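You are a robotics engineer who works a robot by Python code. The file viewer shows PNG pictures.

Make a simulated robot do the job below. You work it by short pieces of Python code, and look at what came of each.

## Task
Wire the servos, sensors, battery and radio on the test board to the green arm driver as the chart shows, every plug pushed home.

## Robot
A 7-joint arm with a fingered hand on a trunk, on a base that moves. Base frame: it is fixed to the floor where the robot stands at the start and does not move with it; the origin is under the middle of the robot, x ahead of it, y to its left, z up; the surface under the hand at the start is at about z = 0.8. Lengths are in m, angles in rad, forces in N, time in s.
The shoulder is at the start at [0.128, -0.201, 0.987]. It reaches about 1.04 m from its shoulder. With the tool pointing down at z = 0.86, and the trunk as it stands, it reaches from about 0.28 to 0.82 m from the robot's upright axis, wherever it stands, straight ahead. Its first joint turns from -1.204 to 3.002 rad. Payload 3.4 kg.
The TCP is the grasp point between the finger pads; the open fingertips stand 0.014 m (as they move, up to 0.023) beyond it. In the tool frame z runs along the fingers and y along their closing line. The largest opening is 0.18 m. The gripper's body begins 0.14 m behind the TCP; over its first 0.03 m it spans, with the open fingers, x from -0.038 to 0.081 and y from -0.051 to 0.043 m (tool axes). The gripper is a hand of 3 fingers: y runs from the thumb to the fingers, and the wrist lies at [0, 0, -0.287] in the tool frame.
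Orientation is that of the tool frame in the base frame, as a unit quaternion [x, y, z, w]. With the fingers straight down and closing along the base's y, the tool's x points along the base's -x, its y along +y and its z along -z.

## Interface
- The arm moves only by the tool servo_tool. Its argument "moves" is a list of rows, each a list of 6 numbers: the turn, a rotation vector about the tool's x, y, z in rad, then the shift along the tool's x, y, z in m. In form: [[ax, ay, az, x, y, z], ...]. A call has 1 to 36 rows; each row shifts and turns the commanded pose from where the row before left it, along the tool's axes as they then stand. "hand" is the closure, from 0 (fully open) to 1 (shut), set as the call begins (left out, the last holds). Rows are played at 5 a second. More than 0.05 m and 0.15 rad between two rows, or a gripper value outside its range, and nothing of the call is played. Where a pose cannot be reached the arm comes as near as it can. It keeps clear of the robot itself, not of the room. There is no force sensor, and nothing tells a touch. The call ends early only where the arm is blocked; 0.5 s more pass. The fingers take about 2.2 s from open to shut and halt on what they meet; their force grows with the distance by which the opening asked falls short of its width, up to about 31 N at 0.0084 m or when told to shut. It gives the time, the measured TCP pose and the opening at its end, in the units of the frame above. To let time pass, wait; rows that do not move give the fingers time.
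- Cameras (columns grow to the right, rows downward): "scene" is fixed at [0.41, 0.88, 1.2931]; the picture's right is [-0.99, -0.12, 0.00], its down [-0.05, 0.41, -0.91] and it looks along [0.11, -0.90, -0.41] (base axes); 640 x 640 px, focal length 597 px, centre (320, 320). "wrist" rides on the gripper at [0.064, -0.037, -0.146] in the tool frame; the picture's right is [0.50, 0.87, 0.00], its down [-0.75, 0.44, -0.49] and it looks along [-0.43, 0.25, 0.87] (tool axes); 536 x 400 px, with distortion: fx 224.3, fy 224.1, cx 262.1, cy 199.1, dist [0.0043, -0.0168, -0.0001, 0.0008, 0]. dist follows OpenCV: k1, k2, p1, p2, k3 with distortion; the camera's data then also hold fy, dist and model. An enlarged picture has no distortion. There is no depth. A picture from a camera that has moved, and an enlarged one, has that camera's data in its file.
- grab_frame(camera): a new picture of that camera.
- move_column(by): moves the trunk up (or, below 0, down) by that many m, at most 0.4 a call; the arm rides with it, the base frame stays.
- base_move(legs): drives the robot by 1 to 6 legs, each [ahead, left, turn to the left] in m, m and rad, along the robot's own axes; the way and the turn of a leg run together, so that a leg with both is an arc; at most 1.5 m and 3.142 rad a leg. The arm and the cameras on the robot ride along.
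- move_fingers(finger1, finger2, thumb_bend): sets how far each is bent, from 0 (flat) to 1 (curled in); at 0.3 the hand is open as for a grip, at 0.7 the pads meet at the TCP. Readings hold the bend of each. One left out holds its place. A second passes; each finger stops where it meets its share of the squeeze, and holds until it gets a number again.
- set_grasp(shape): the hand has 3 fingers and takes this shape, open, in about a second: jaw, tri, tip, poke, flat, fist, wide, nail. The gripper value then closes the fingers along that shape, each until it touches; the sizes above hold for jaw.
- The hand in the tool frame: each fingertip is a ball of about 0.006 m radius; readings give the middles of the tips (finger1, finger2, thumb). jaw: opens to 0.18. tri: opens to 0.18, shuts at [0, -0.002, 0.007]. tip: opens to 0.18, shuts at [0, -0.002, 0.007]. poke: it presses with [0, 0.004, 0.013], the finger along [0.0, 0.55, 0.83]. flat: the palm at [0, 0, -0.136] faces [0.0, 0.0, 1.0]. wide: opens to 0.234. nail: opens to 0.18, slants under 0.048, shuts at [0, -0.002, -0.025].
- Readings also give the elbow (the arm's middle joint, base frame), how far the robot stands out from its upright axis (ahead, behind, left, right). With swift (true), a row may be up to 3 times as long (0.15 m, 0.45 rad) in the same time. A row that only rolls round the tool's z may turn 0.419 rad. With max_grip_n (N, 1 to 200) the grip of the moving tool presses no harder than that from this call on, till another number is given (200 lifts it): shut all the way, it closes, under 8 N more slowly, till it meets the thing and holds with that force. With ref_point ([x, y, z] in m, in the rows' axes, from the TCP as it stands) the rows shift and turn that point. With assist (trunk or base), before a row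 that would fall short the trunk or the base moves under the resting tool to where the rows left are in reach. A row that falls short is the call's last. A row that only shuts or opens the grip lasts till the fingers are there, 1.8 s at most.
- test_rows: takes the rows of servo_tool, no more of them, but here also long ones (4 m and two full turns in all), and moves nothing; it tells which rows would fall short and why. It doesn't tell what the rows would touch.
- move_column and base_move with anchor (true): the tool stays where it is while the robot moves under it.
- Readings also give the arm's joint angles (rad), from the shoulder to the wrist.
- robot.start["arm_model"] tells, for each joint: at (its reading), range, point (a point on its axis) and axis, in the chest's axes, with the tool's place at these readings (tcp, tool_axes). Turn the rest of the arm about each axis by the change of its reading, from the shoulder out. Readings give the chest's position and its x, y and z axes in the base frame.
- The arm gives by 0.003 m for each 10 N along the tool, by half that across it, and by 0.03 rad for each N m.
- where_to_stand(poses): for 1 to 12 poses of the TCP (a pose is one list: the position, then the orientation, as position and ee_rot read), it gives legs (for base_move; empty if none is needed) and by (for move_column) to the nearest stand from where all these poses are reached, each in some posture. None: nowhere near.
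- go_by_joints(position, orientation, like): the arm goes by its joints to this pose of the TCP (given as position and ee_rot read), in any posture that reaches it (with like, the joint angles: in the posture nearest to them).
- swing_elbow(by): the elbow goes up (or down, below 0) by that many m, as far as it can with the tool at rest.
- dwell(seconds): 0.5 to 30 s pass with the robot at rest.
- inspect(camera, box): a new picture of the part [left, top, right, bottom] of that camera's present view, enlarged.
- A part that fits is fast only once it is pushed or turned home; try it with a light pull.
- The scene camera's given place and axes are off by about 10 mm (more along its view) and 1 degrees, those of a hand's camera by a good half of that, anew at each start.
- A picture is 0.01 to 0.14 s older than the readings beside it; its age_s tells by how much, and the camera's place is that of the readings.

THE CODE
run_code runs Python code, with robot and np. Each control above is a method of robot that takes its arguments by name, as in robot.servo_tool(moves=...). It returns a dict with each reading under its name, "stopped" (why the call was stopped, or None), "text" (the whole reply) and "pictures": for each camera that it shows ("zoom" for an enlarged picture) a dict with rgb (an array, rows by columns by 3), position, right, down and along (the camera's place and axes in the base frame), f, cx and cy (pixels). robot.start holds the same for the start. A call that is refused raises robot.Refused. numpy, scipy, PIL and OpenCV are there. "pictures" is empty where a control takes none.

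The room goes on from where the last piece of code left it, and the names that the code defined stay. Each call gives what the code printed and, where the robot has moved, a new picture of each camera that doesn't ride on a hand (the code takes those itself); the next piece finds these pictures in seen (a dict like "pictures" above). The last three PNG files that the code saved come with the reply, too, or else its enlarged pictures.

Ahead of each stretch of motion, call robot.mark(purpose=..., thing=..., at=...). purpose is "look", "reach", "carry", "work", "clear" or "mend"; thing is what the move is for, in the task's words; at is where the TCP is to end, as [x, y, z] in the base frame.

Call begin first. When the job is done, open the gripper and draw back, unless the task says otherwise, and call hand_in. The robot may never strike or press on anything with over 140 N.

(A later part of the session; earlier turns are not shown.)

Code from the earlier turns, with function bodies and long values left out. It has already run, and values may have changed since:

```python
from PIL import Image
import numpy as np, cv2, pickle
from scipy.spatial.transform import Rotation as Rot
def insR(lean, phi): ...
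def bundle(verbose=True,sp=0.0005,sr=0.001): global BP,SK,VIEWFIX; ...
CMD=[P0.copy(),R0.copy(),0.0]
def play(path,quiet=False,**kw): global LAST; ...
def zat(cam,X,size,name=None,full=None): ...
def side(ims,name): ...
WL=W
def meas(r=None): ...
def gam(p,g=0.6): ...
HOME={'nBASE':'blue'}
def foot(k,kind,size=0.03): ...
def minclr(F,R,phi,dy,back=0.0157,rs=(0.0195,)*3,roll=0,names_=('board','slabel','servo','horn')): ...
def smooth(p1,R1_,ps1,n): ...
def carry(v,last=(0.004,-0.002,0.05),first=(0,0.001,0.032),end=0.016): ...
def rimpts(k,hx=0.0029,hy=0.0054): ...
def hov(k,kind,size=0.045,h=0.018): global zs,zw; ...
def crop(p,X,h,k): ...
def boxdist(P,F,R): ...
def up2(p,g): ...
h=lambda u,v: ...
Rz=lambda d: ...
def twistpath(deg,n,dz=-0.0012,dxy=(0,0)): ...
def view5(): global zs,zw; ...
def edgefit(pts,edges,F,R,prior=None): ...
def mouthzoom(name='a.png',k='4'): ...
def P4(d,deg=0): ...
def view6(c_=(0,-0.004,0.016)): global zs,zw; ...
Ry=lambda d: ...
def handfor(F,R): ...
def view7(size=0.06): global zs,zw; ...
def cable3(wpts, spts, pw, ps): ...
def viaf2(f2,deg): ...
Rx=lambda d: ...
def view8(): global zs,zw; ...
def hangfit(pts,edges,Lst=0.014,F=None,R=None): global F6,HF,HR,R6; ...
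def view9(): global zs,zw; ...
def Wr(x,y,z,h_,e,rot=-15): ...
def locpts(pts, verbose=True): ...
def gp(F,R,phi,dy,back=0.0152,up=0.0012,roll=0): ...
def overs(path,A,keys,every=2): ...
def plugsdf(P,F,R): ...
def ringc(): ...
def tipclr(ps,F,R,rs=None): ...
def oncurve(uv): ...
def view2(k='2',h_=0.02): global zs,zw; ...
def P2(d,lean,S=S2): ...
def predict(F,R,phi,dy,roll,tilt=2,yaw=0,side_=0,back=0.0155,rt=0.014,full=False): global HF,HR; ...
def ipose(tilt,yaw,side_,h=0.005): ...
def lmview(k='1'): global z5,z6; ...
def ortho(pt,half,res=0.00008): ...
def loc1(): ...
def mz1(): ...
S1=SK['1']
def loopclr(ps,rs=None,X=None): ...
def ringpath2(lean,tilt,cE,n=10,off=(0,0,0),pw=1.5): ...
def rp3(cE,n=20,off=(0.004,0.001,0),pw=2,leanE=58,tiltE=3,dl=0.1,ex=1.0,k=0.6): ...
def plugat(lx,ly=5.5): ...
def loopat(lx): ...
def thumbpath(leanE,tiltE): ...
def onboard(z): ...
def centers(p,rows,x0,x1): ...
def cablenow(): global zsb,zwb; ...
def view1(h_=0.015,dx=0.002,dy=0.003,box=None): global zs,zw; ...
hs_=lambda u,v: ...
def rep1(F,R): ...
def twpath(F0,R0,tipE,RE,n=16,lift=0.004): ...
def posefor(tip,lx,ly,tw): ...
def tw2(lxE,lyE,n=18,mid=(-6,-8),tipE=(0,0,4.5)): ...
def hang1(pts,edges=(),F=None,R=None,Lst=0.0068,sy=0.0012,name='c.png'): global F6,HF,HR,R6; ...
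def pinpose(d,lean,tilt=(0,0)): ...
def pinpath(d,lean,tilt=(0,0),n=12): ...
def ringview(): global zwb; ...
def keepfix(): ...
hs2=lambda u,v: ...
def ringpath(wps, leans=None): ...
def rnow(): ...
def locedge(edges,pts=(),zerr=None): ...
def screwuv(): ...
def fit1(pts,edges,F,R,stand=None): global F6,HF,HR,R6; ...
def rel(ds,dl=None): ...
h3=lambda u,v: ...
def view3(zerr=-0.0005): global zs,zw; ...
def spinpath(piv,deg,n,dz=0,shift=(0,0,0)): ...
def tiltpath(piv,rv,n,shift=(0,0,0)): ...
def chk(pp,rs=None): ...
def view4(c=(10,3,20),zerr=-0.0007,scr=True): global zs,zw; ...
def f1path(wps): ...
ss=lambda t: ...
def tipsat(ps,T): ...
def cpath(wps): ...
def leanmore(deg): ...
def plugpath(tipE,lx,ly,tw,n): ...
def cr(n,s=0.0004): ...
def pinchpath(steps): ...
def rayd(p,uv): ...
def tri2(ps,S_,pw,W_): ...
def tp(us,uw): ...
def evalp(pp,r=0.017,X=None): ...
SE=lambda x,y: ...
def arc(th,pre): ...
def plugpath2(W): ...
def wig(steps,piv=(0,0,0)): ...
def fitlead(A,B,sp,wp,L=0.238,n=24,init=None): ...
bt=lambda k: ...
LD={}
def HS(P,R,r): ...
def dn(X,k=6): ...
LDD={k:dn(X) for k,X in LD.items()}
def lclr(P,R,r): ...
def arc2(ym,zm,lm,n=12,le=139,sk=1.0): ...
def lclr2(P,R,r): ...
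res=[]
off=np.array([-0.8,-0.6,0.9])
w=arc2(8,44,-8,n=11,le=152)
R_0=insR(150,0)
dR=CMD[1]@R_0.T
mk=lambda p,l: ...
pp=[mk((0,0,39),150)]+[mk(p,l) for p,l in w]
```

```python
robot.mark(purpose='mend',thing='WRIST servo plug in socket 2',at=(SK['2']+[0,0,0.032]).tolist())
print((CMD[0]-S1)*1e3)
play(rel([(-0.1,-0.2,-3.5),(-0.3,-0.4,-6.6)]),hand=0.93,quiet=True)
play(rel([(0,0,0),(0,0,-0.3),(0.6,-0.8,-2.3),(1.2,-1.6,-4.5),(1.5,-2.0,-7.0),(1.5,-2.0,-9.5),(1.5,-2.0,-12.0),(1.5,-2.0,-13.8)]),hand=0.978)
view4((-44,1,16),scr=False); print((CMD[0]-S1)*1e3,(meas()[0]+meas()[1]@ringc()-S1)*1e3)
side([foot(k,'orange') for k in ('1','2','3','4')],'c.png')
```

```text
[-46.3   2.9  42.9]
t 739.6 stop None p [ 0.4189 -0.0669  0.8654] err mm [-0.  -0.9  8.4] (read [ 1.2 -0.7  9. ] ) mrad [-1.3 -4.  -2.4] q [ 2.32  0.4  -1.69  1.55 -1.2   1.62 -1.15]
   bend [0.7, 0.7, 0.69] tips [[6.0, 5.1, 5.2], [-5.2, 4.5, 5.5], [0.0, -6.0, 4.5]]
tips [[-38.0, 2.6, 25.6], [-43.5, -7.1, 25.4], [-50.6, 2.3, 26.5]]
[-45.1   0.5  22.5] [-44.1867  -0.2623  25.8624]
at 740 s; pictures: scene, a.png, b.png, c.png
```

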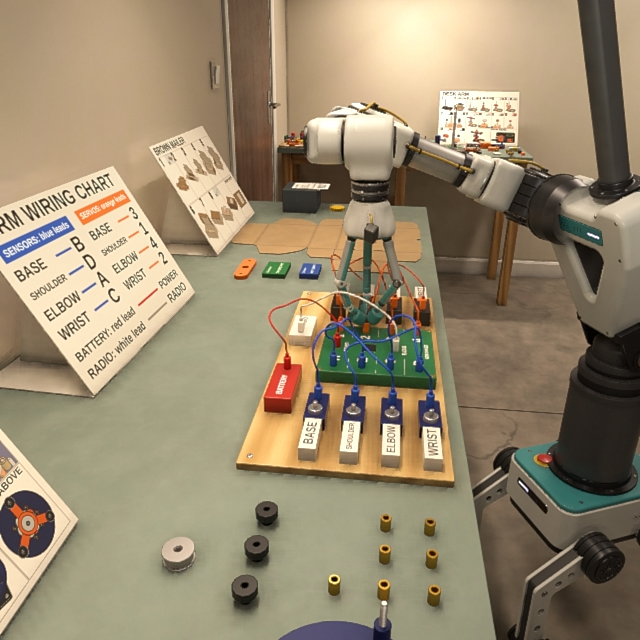

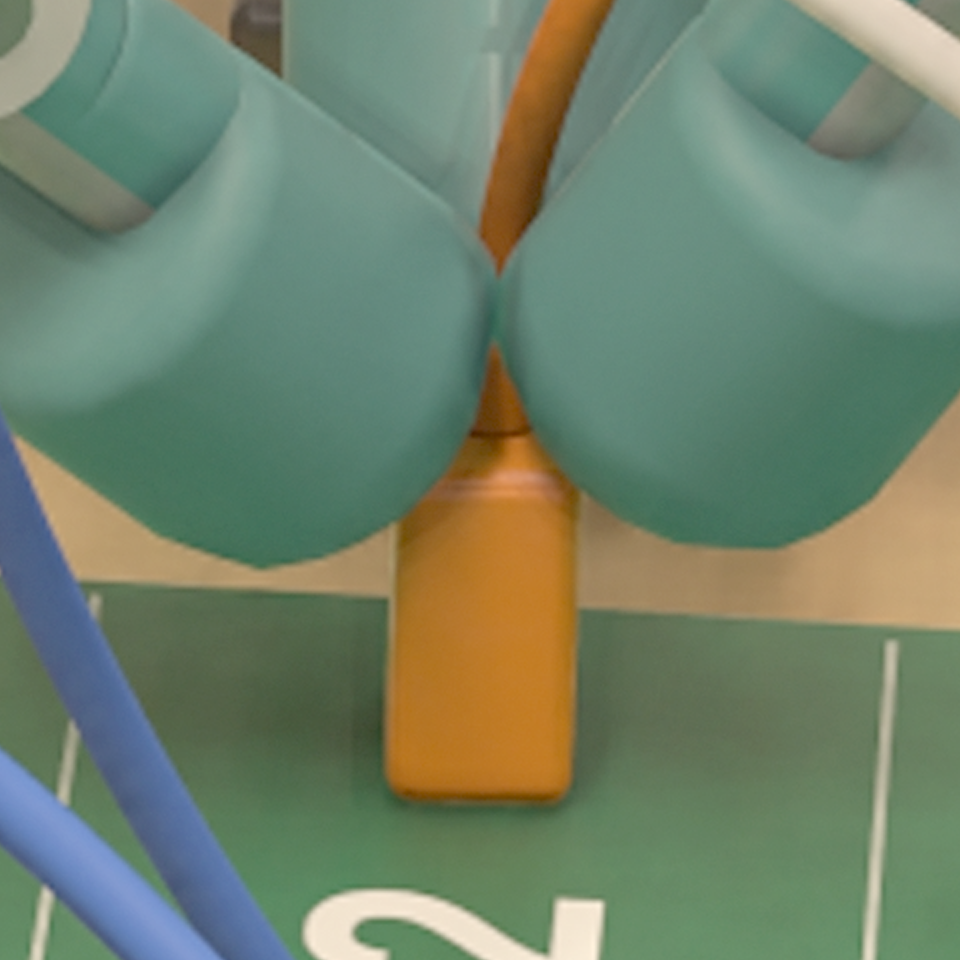

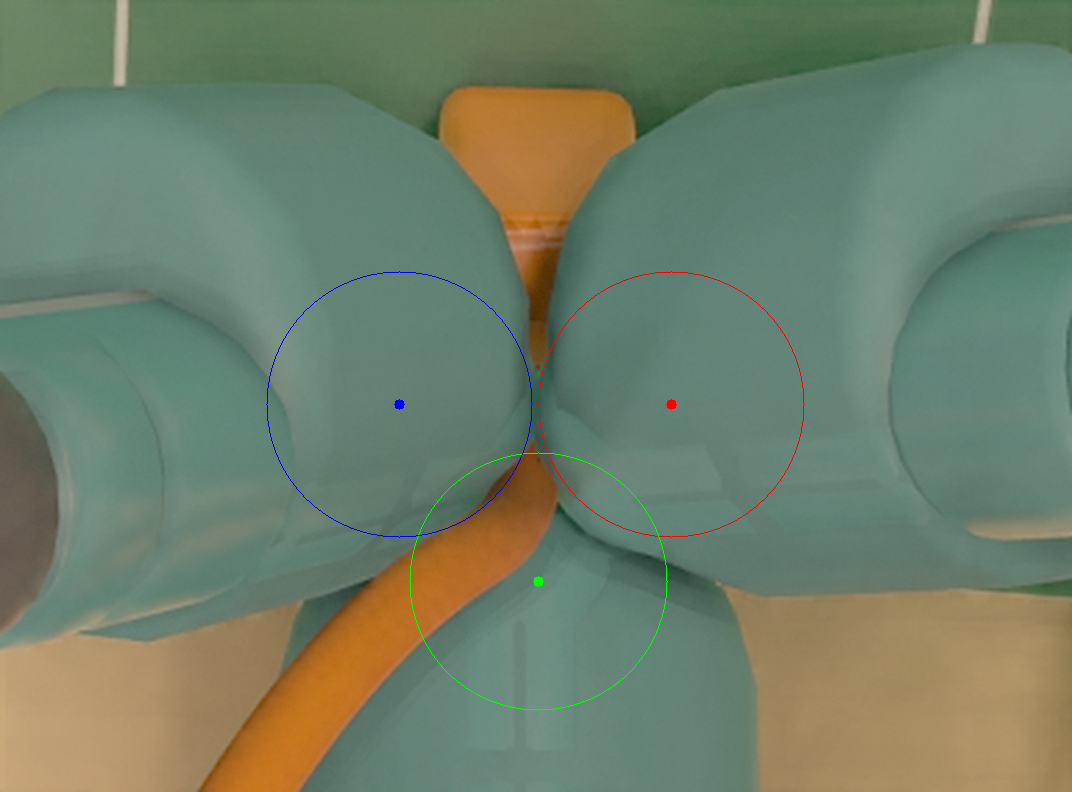

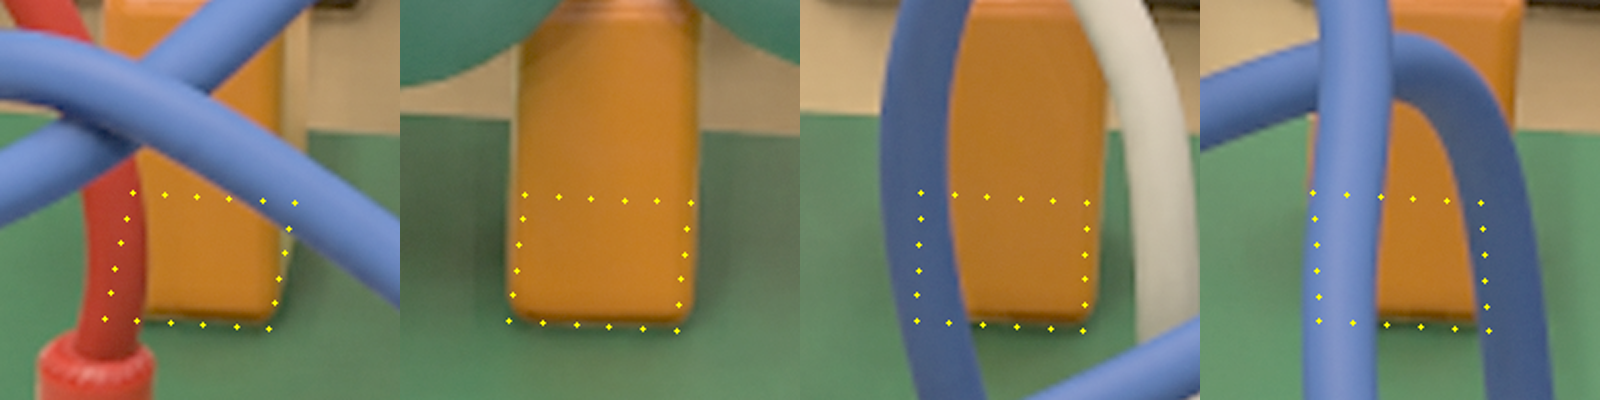

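```python
HOME['2']='orange'; WL1=WL
im=cv2.resize(gam(WL,0.7)['rgb'],None,fx=2.5,fy=2.5,interpolation=cv2.INTER_CUBIC); Image.fromarray(im).save('a.png')
zsM=zat('scene',S1+[-0.06,-0.01,0.07],0.28); Image.fromarray(up2(zsM,0.7)).save('b.png')
```

```text
at 740 s; pictures: a.png, b.png
```

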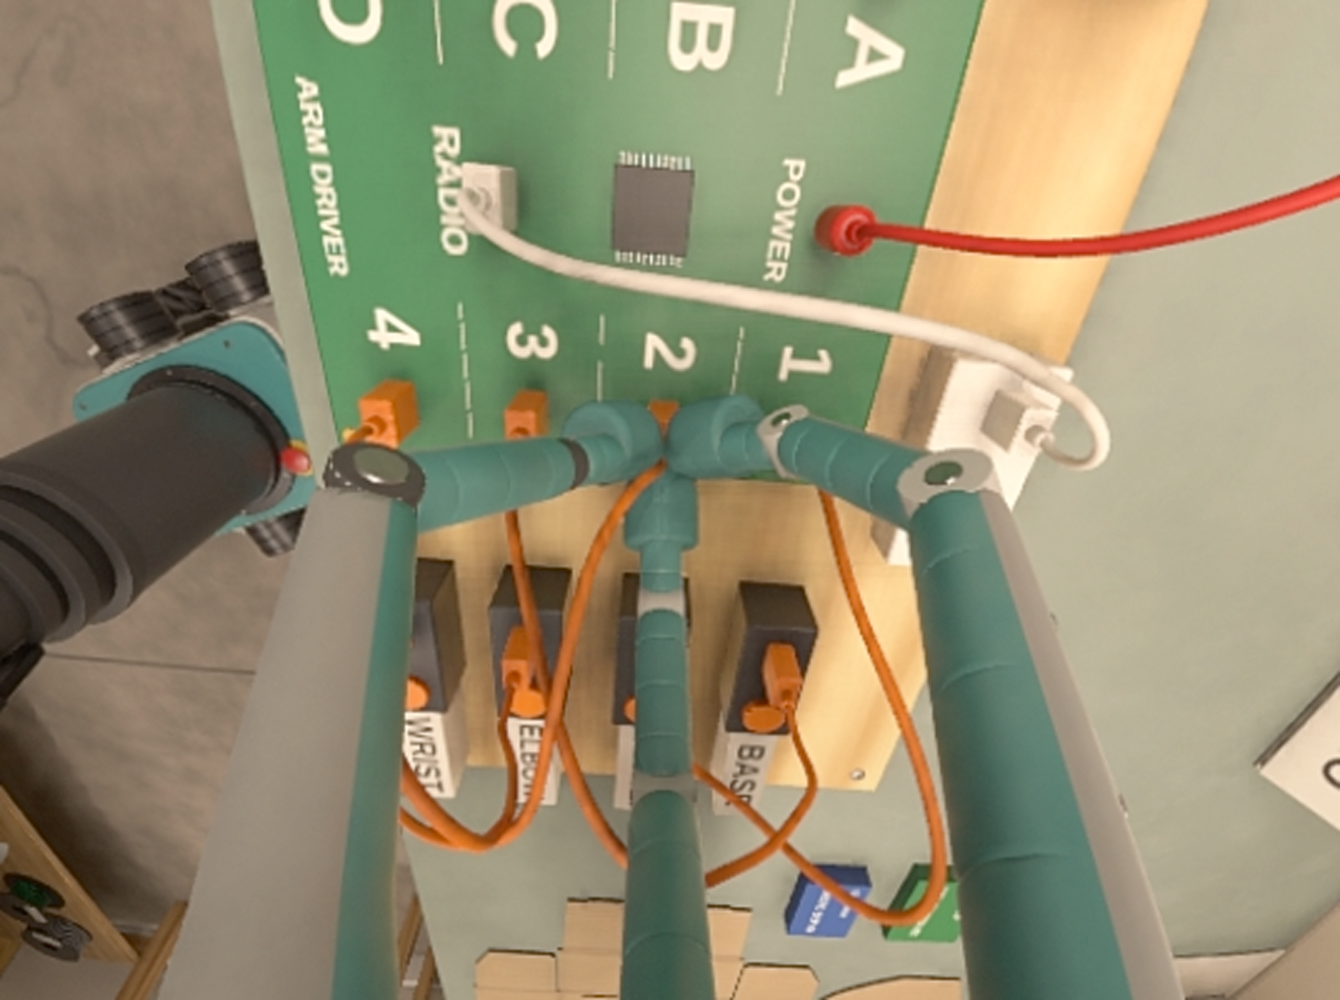

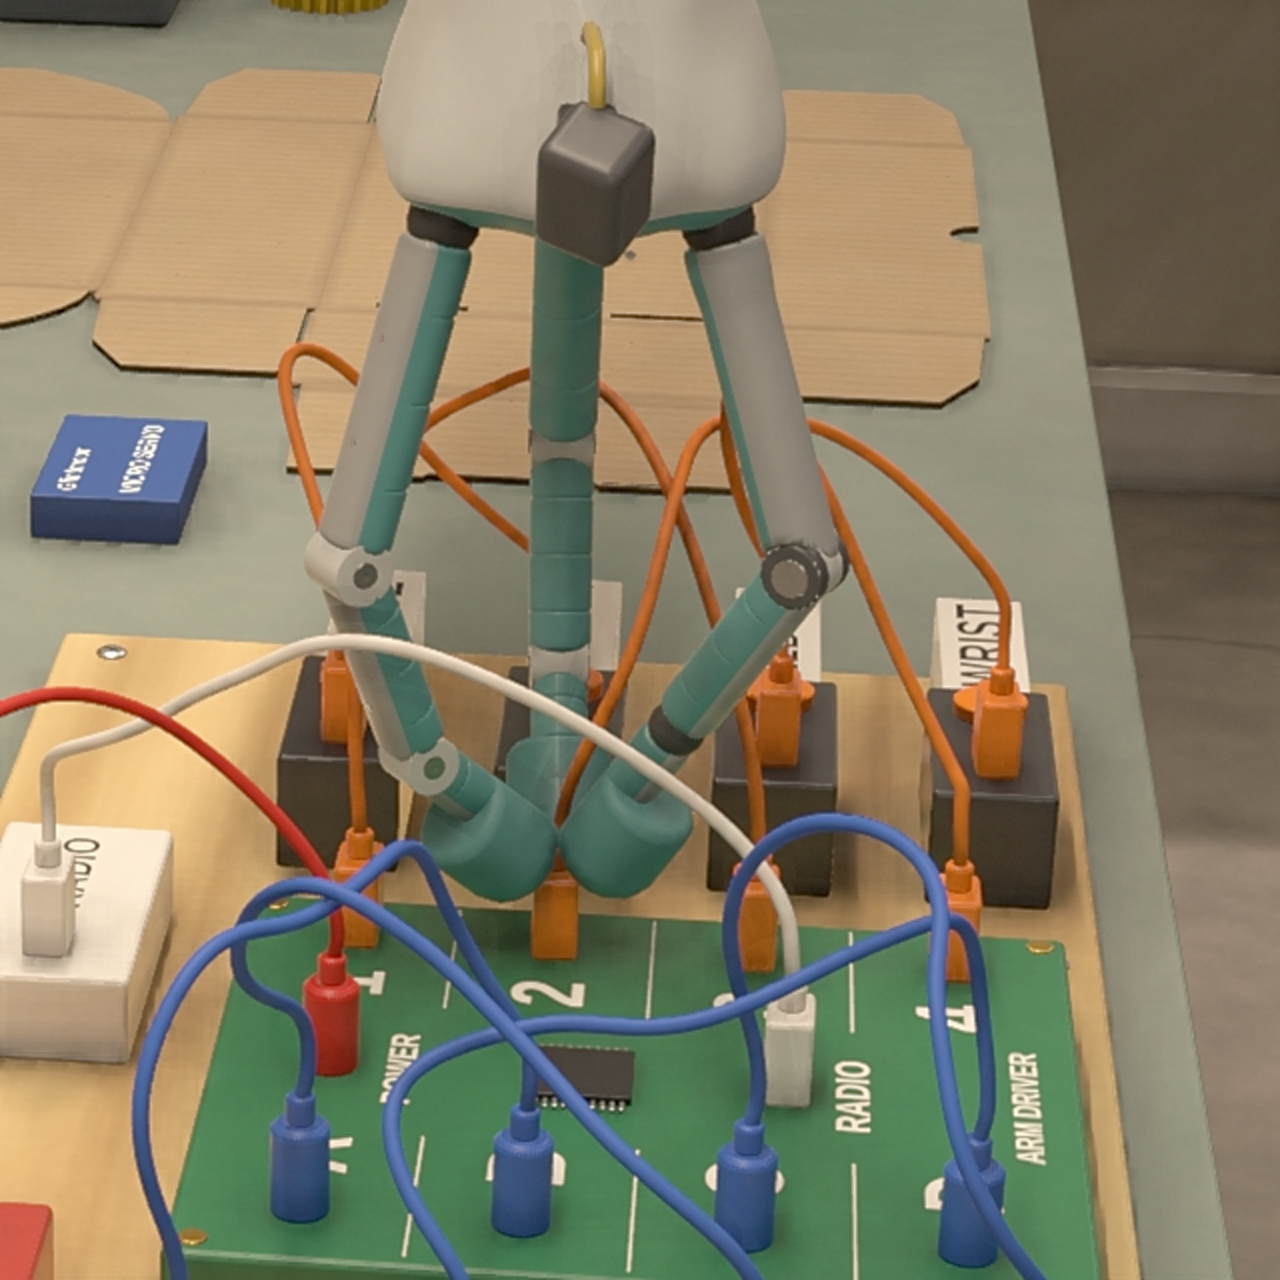

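```python
LD['2']=fitlead(bt('2'),bt('sWR'),[(565,810),(585,755),(620,690),(655,580),(675,495),(695,440),(718,422),(815,425),(880,470),(960,545),(1003,610)],[(655,472),(620,510),(590,570),(570,650),(555,720),(540,790),(510,835),(470,842),(430,815),(405,775)])
LDD={k:dn(X) for k,X in LD.items()}
def exitp(dx,dy,dl,z1=90):
    out=[]
    for z in (39,48,60,75,92,110,130,150):
        s=np.clip((z-39)/(z1-39),0,1); s=s*s*(3-2*s)
        out.append((np.array([-44+dx*s,1+dy*s,z]),152+dl*s))
    return out
res=[]
for r in (0.014,0.017):
 for dx in (0,8,16,22):
  for dy in (0,5,10,15):
   for dl in (-10,0,10):
    for z1 in (75,110):
      w=exitp(dx,dy,dl,z1); cs=[lclr2(S1+p*1e-3,insR(l,0),r) for p,l in w]
      m={k:min((c[k] for c in cs),key=lambda t:t[0]) for k in cs[0]}; m3=[c['3m'][0] for c in cs]
      res.append((min(m['1r'][0],m['2r'][0],m['3r'][0],m['wr'][0],m['wm'][0],m['2m'][0],m['1m'][0],min(m3[4:])),r,dx,dy,dl,z1,{k:v[0] for k,v in m.items()},m3))
res.sort(key=lambda t:-t[0])
for t in res[:8]: print(t)
```

```text
max res mm 1.9 [[-44, 1, 26], [-49, 0, 45], [-58, -5, 63], [-62, -17, 78], [-66, -32, 91], [-69, -48, 103], [-85, -56, 110], [-101, -50, 100], [-119, -51, 92], [-130, -59, 78], [-139, -72, 65], [-144, -85, 52], [-146, -93, 34]]
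(6.1, 0.017, 16, 15, -10, 75, {'3r': 10.3, '3m': -5.4, '1r': 14.6, '1m': 27.3, '2r': 6.1, '2m': 16.7, 'wr': 20.6, 'wm': 10.3}, [-1.0, -2.1, -5.4, 3.8, 7.5, 15.2, 20.2, 32.2])
(6.0, 0.017, 8, 10, 10, 75, {'3r': 10.3, '3m': -3.0, '1r': 14.6, '1m': 25.0, '2r': 6.0, '2m': 17.1, 'wr': 26.6, 'wm': 6.1}, [-1.0, -3.0, -2.8, 6.7, 9.2, 12.7, 17.3, 29.7])
(5.9, 0.017, 8, 15, 0, 75, {'3r': 10.3, '3m': -4.9, '1r': 14.6, '1m': 30.6, '2r': 6.7, '2m': 13.0, 'wr': 18.6, 'wm': 5.9}, [-1.0, -2.3, -4.9, 3.8, 6.6, 12.3, 18.3, 31.1])
(5.7, 0.017, 22, 15, -10, 110, {'3r': 10.3, '3m': -5.9, '1r': 14.6, '1m': 27.3, '2r': 5.7, '2m': 14.4, 'wr': 25.2, 'wm': 13.5}, [-1.0, -0.6, -5.9, -1.4, 8.6, 19.1, 23.6, 34.5])
(5.6, 0.017, 16, 15, 0, 110, {'3r': 9.9, '3m': -6.2, '1r': 14.6, '1m': 28.3, '2r': 5.6, '2m': 13.5, 'wr': 25.5, 'wm': 12.6}, [-1.0, -0.7, -6.2, -0.7, 9.1, 18.3, 22.5, 33.6])
(5.6, 0.017, 22, 15, -10, 75, {'3r': 10.3, '3m': -2.8, '1r': 14.4, '1m': 21.9, '2r': 5.6, '2m': 18.2, 'wr': 21.0, 'wm': 10.3}, [-1.0, -2.7, -2.8, 7.6, 12.0, 19.1, 23.6, 34.5])
(5.5, 0.017, 8, 15, 10, 110, {'3r': 9.3, '3m': -6.4, '1r': 14.6, '1m': 30.2, '2r': 5.5, '2m': 11.7, 'wr': 26.3, 'wm': 11.0}, [-1.0, -0.8, -6.4, -0.4, 8.9, 15.9, 20.8, 32.6])
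(5.4, 0.017, 16, 10, 0, 75, {'3r': 10.3, '3m': -3.6, '1r': 14.6, '1m': 21.4, '2r': 5.4, '2m': 18.2, 'wr': 26.1, 'wm': 9.4}, [-1.0, -2.7, -3.6, 5.7, 9.4, 15.3, 19.0, 30.7])
at 740 s; pictures: none, as the robot has not moved
```

```python
w=exitp(16,12,-3,75); pp=[mk(p,l) for p,l in w]
up_=[mk((-44+16+dx,13+dy,z),149) for dx,dy,z in [(-1,-1,175),(-5,-4,198),(-12,-9,216),(-19,-14,228),(-23,-17,233)]]
chk(pp+up_,(0.017,)*3)
robot.mark(purpose='clear',thing='WRIST servo plug in socket 2',at=up_[-1][0].tolist())
play(pp,hand=0.89,quiet=True)
play(up_,hand=0.4)
def lab(im,t):
    im=cv2.resize(im,(300,300)); cv2.putText(im,t,(5,25),cv2.FONT_HERSHEY_SIMPLEX,0.9,(255,255,255),2); return im
ks_=['1','2','3','4','sBASE','sSH','sEL','sWR','radio','RADIO','A','B','C','D','POWER','nBASE','nSH','nEL','nWR','batt']
print(HOME)
ims=[lab(foot(k,HOME[k]),k) for k in ks_]
Image.fromarray(np.vstack([np.hstack(ims[0:5]),np.hstack(ims[5:10])])).save('a.png'); Image.fromarray(np.vstack([np.hstack(ims[10:15]),np.hstack(ims[15:20])])).save('b.png')
zsM=zat('scene',S1+[-0.04,0.07,0.03],0.36); Image.fromarray(up2(zsM,0.8)).save('c.png')
```

```text
0.024 every row is in reach {'plug 2': (7.6, 'f0.0', 0), 'lead white': (-6.0, 'f0.1', 2), 'lead o1': (-6.0, 'f1.1', 2), 'lead o3': (9.0, 'f2.1', 0), 'lead o4': (6.8, 'f1.0', 1)}
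t 743.2 stop None p [ 0.4123 -0.0705  1.0672] err mm [ 0.1  0.6 -1.1] (read [ 0.1  1.4 -0.6] ) mrad [ 1.8 -7.1 -3.5] q [ 2.59  0.3  -1.59  1.2  -1.02  1.94 -1.22]
   bend [0.46, 0.46, 0.46] tips [[52.0, 29.8, 8.6], [-52.2, 29.9, 7.3], [0.3, -59.2, 7.4]]
{'nBASE': 'blue', 'B': 'blue', 'nSH': 'blue', 'D': 'blue', 'A': 'blue', 'nEL': 'blue', 'nWR': 'blue', 'C': 'blue', 'batt': 'red', 'POWER': 'red', 'radio': 'white', 'RADIO': 'white', 'sBASE': 'orange', '3': 'orange', 'sSH': 'orange', 'sEL': 'orange', '4': 'orange', 'sWR': 'orange', '2': 'orange', '1': 'orange'}
at 743 s; pictures: scene, a.png, b.png, c.png
```

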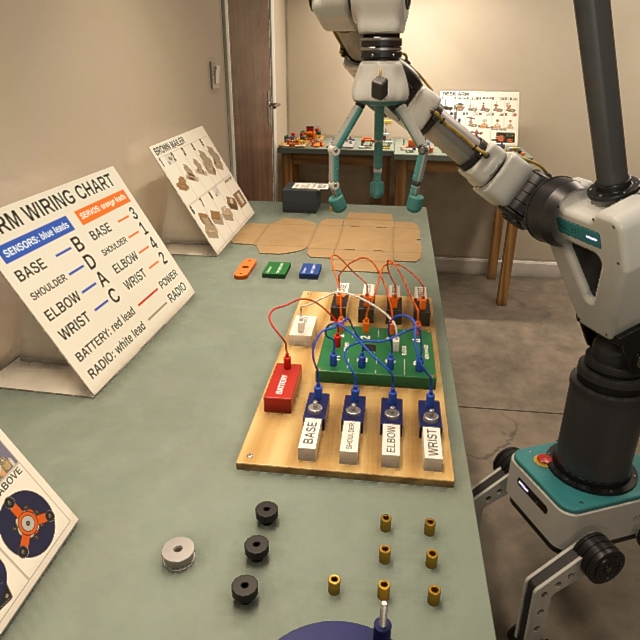

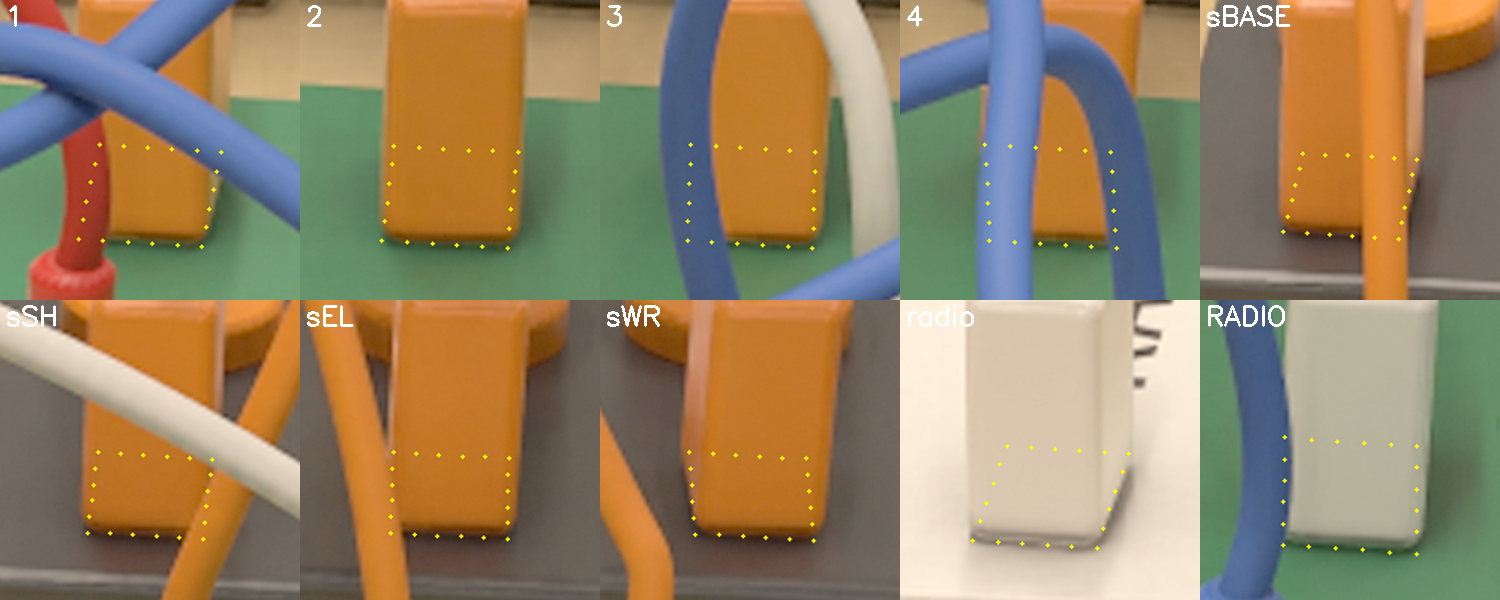

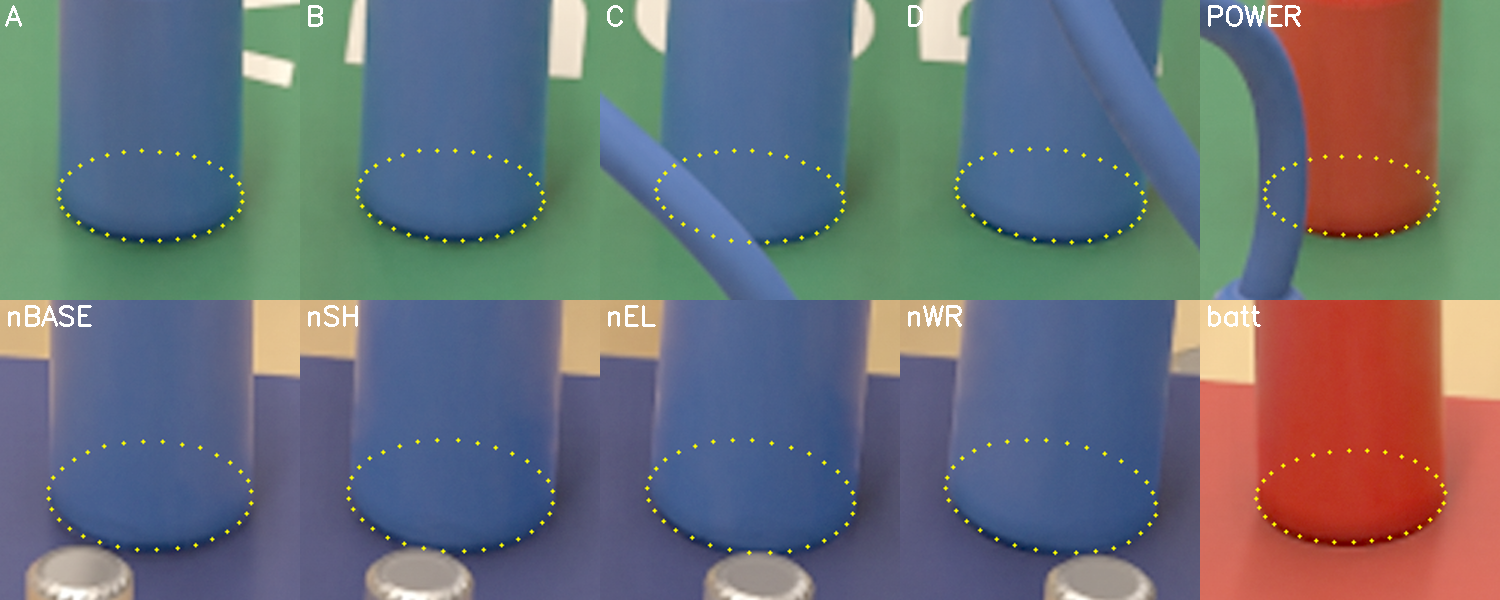

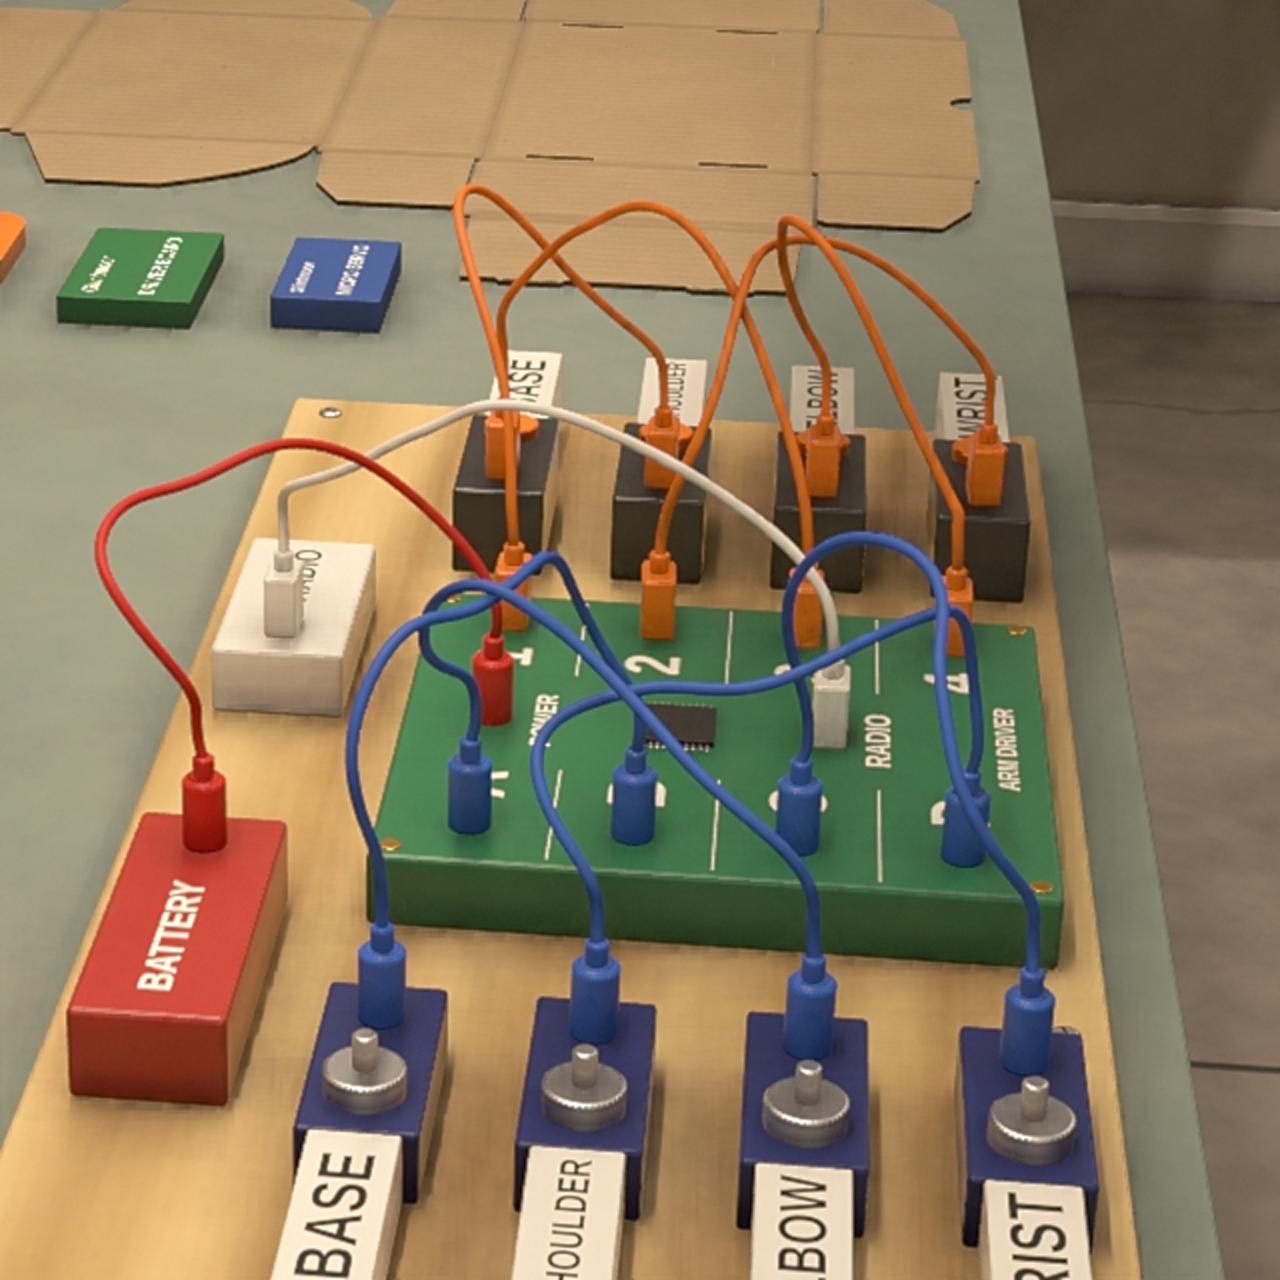

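```python
ch=robot.inspect(camera='scene',box=[0,165,225,405])['pictures']['zoom']['rgb']
now=robot.grab_frame(camera='scene')['pictures']['scene']['rgb']; st=robot.start['pictures']['scene']['rgb']
wr=robot.grab_frame(camera='wrist')['pictures']['wrist']['rgb']
Image.fromarray(ch).save('a.png'); Image.fromarray(np.hstack([st,now])).save('b.png'); Image.fromarray(cv2.resize(wr,None,fx=2.5,fy=2.5,interpolation=cv2.INTER_CUBIC)).save('c.png')
```

```text
at 743 s; pictures: a.png, b.png, c.png
```

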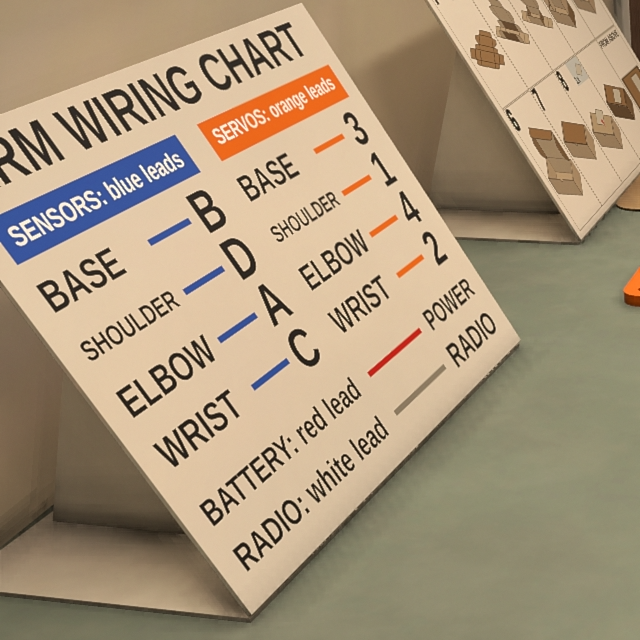

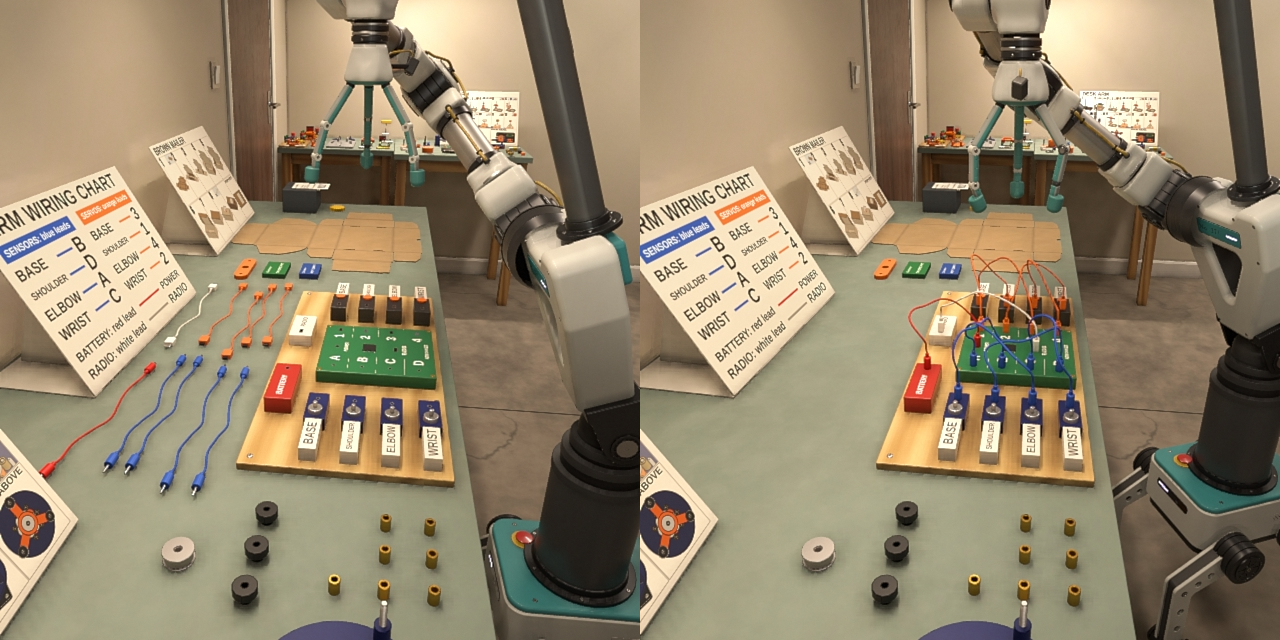

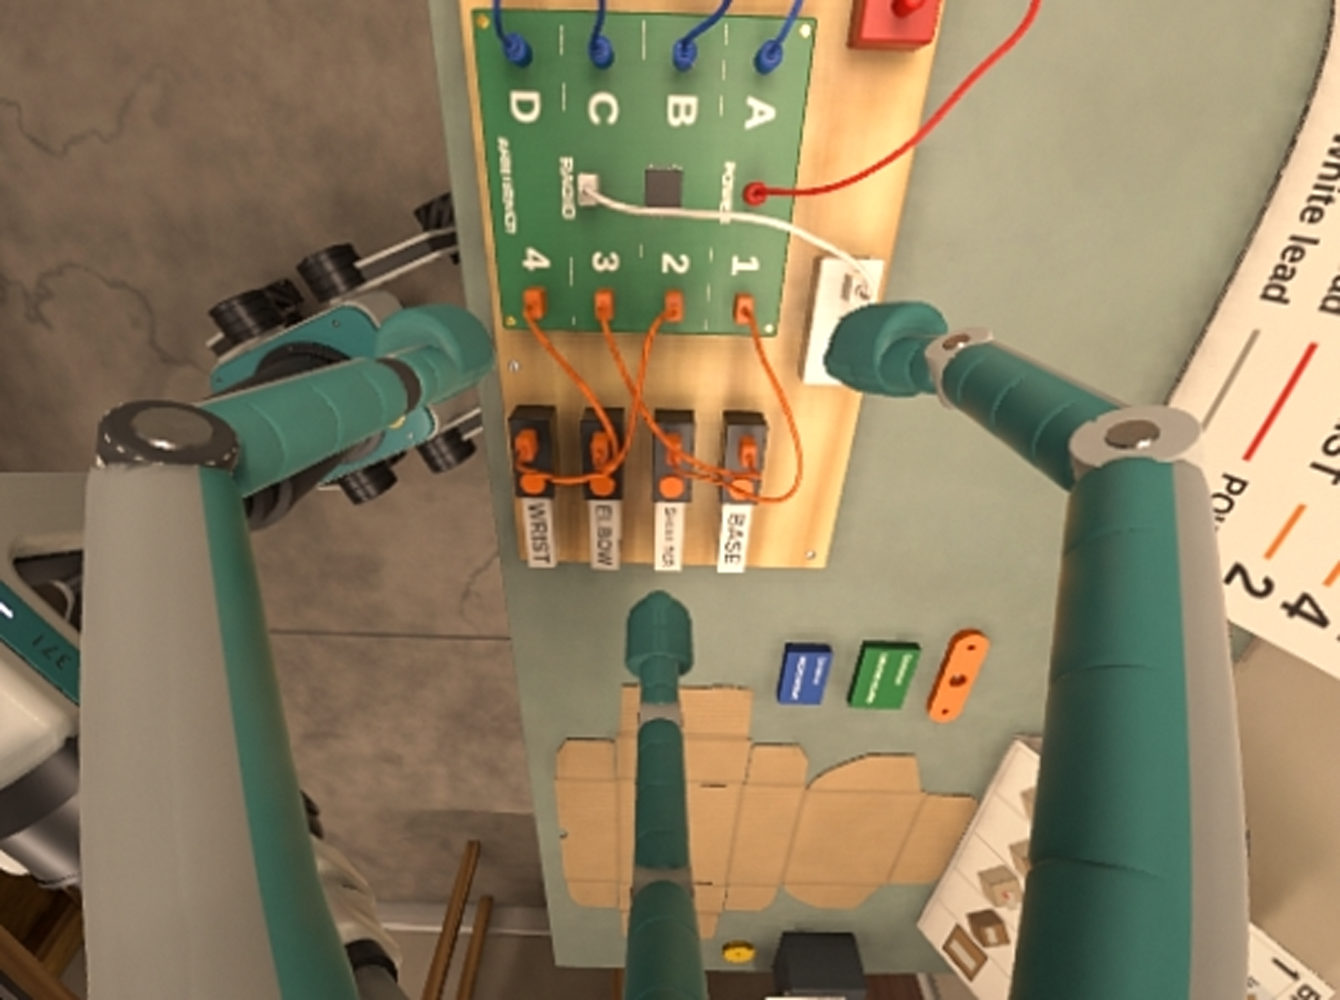

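Request:
hand_in()

```text
Handed in.
```

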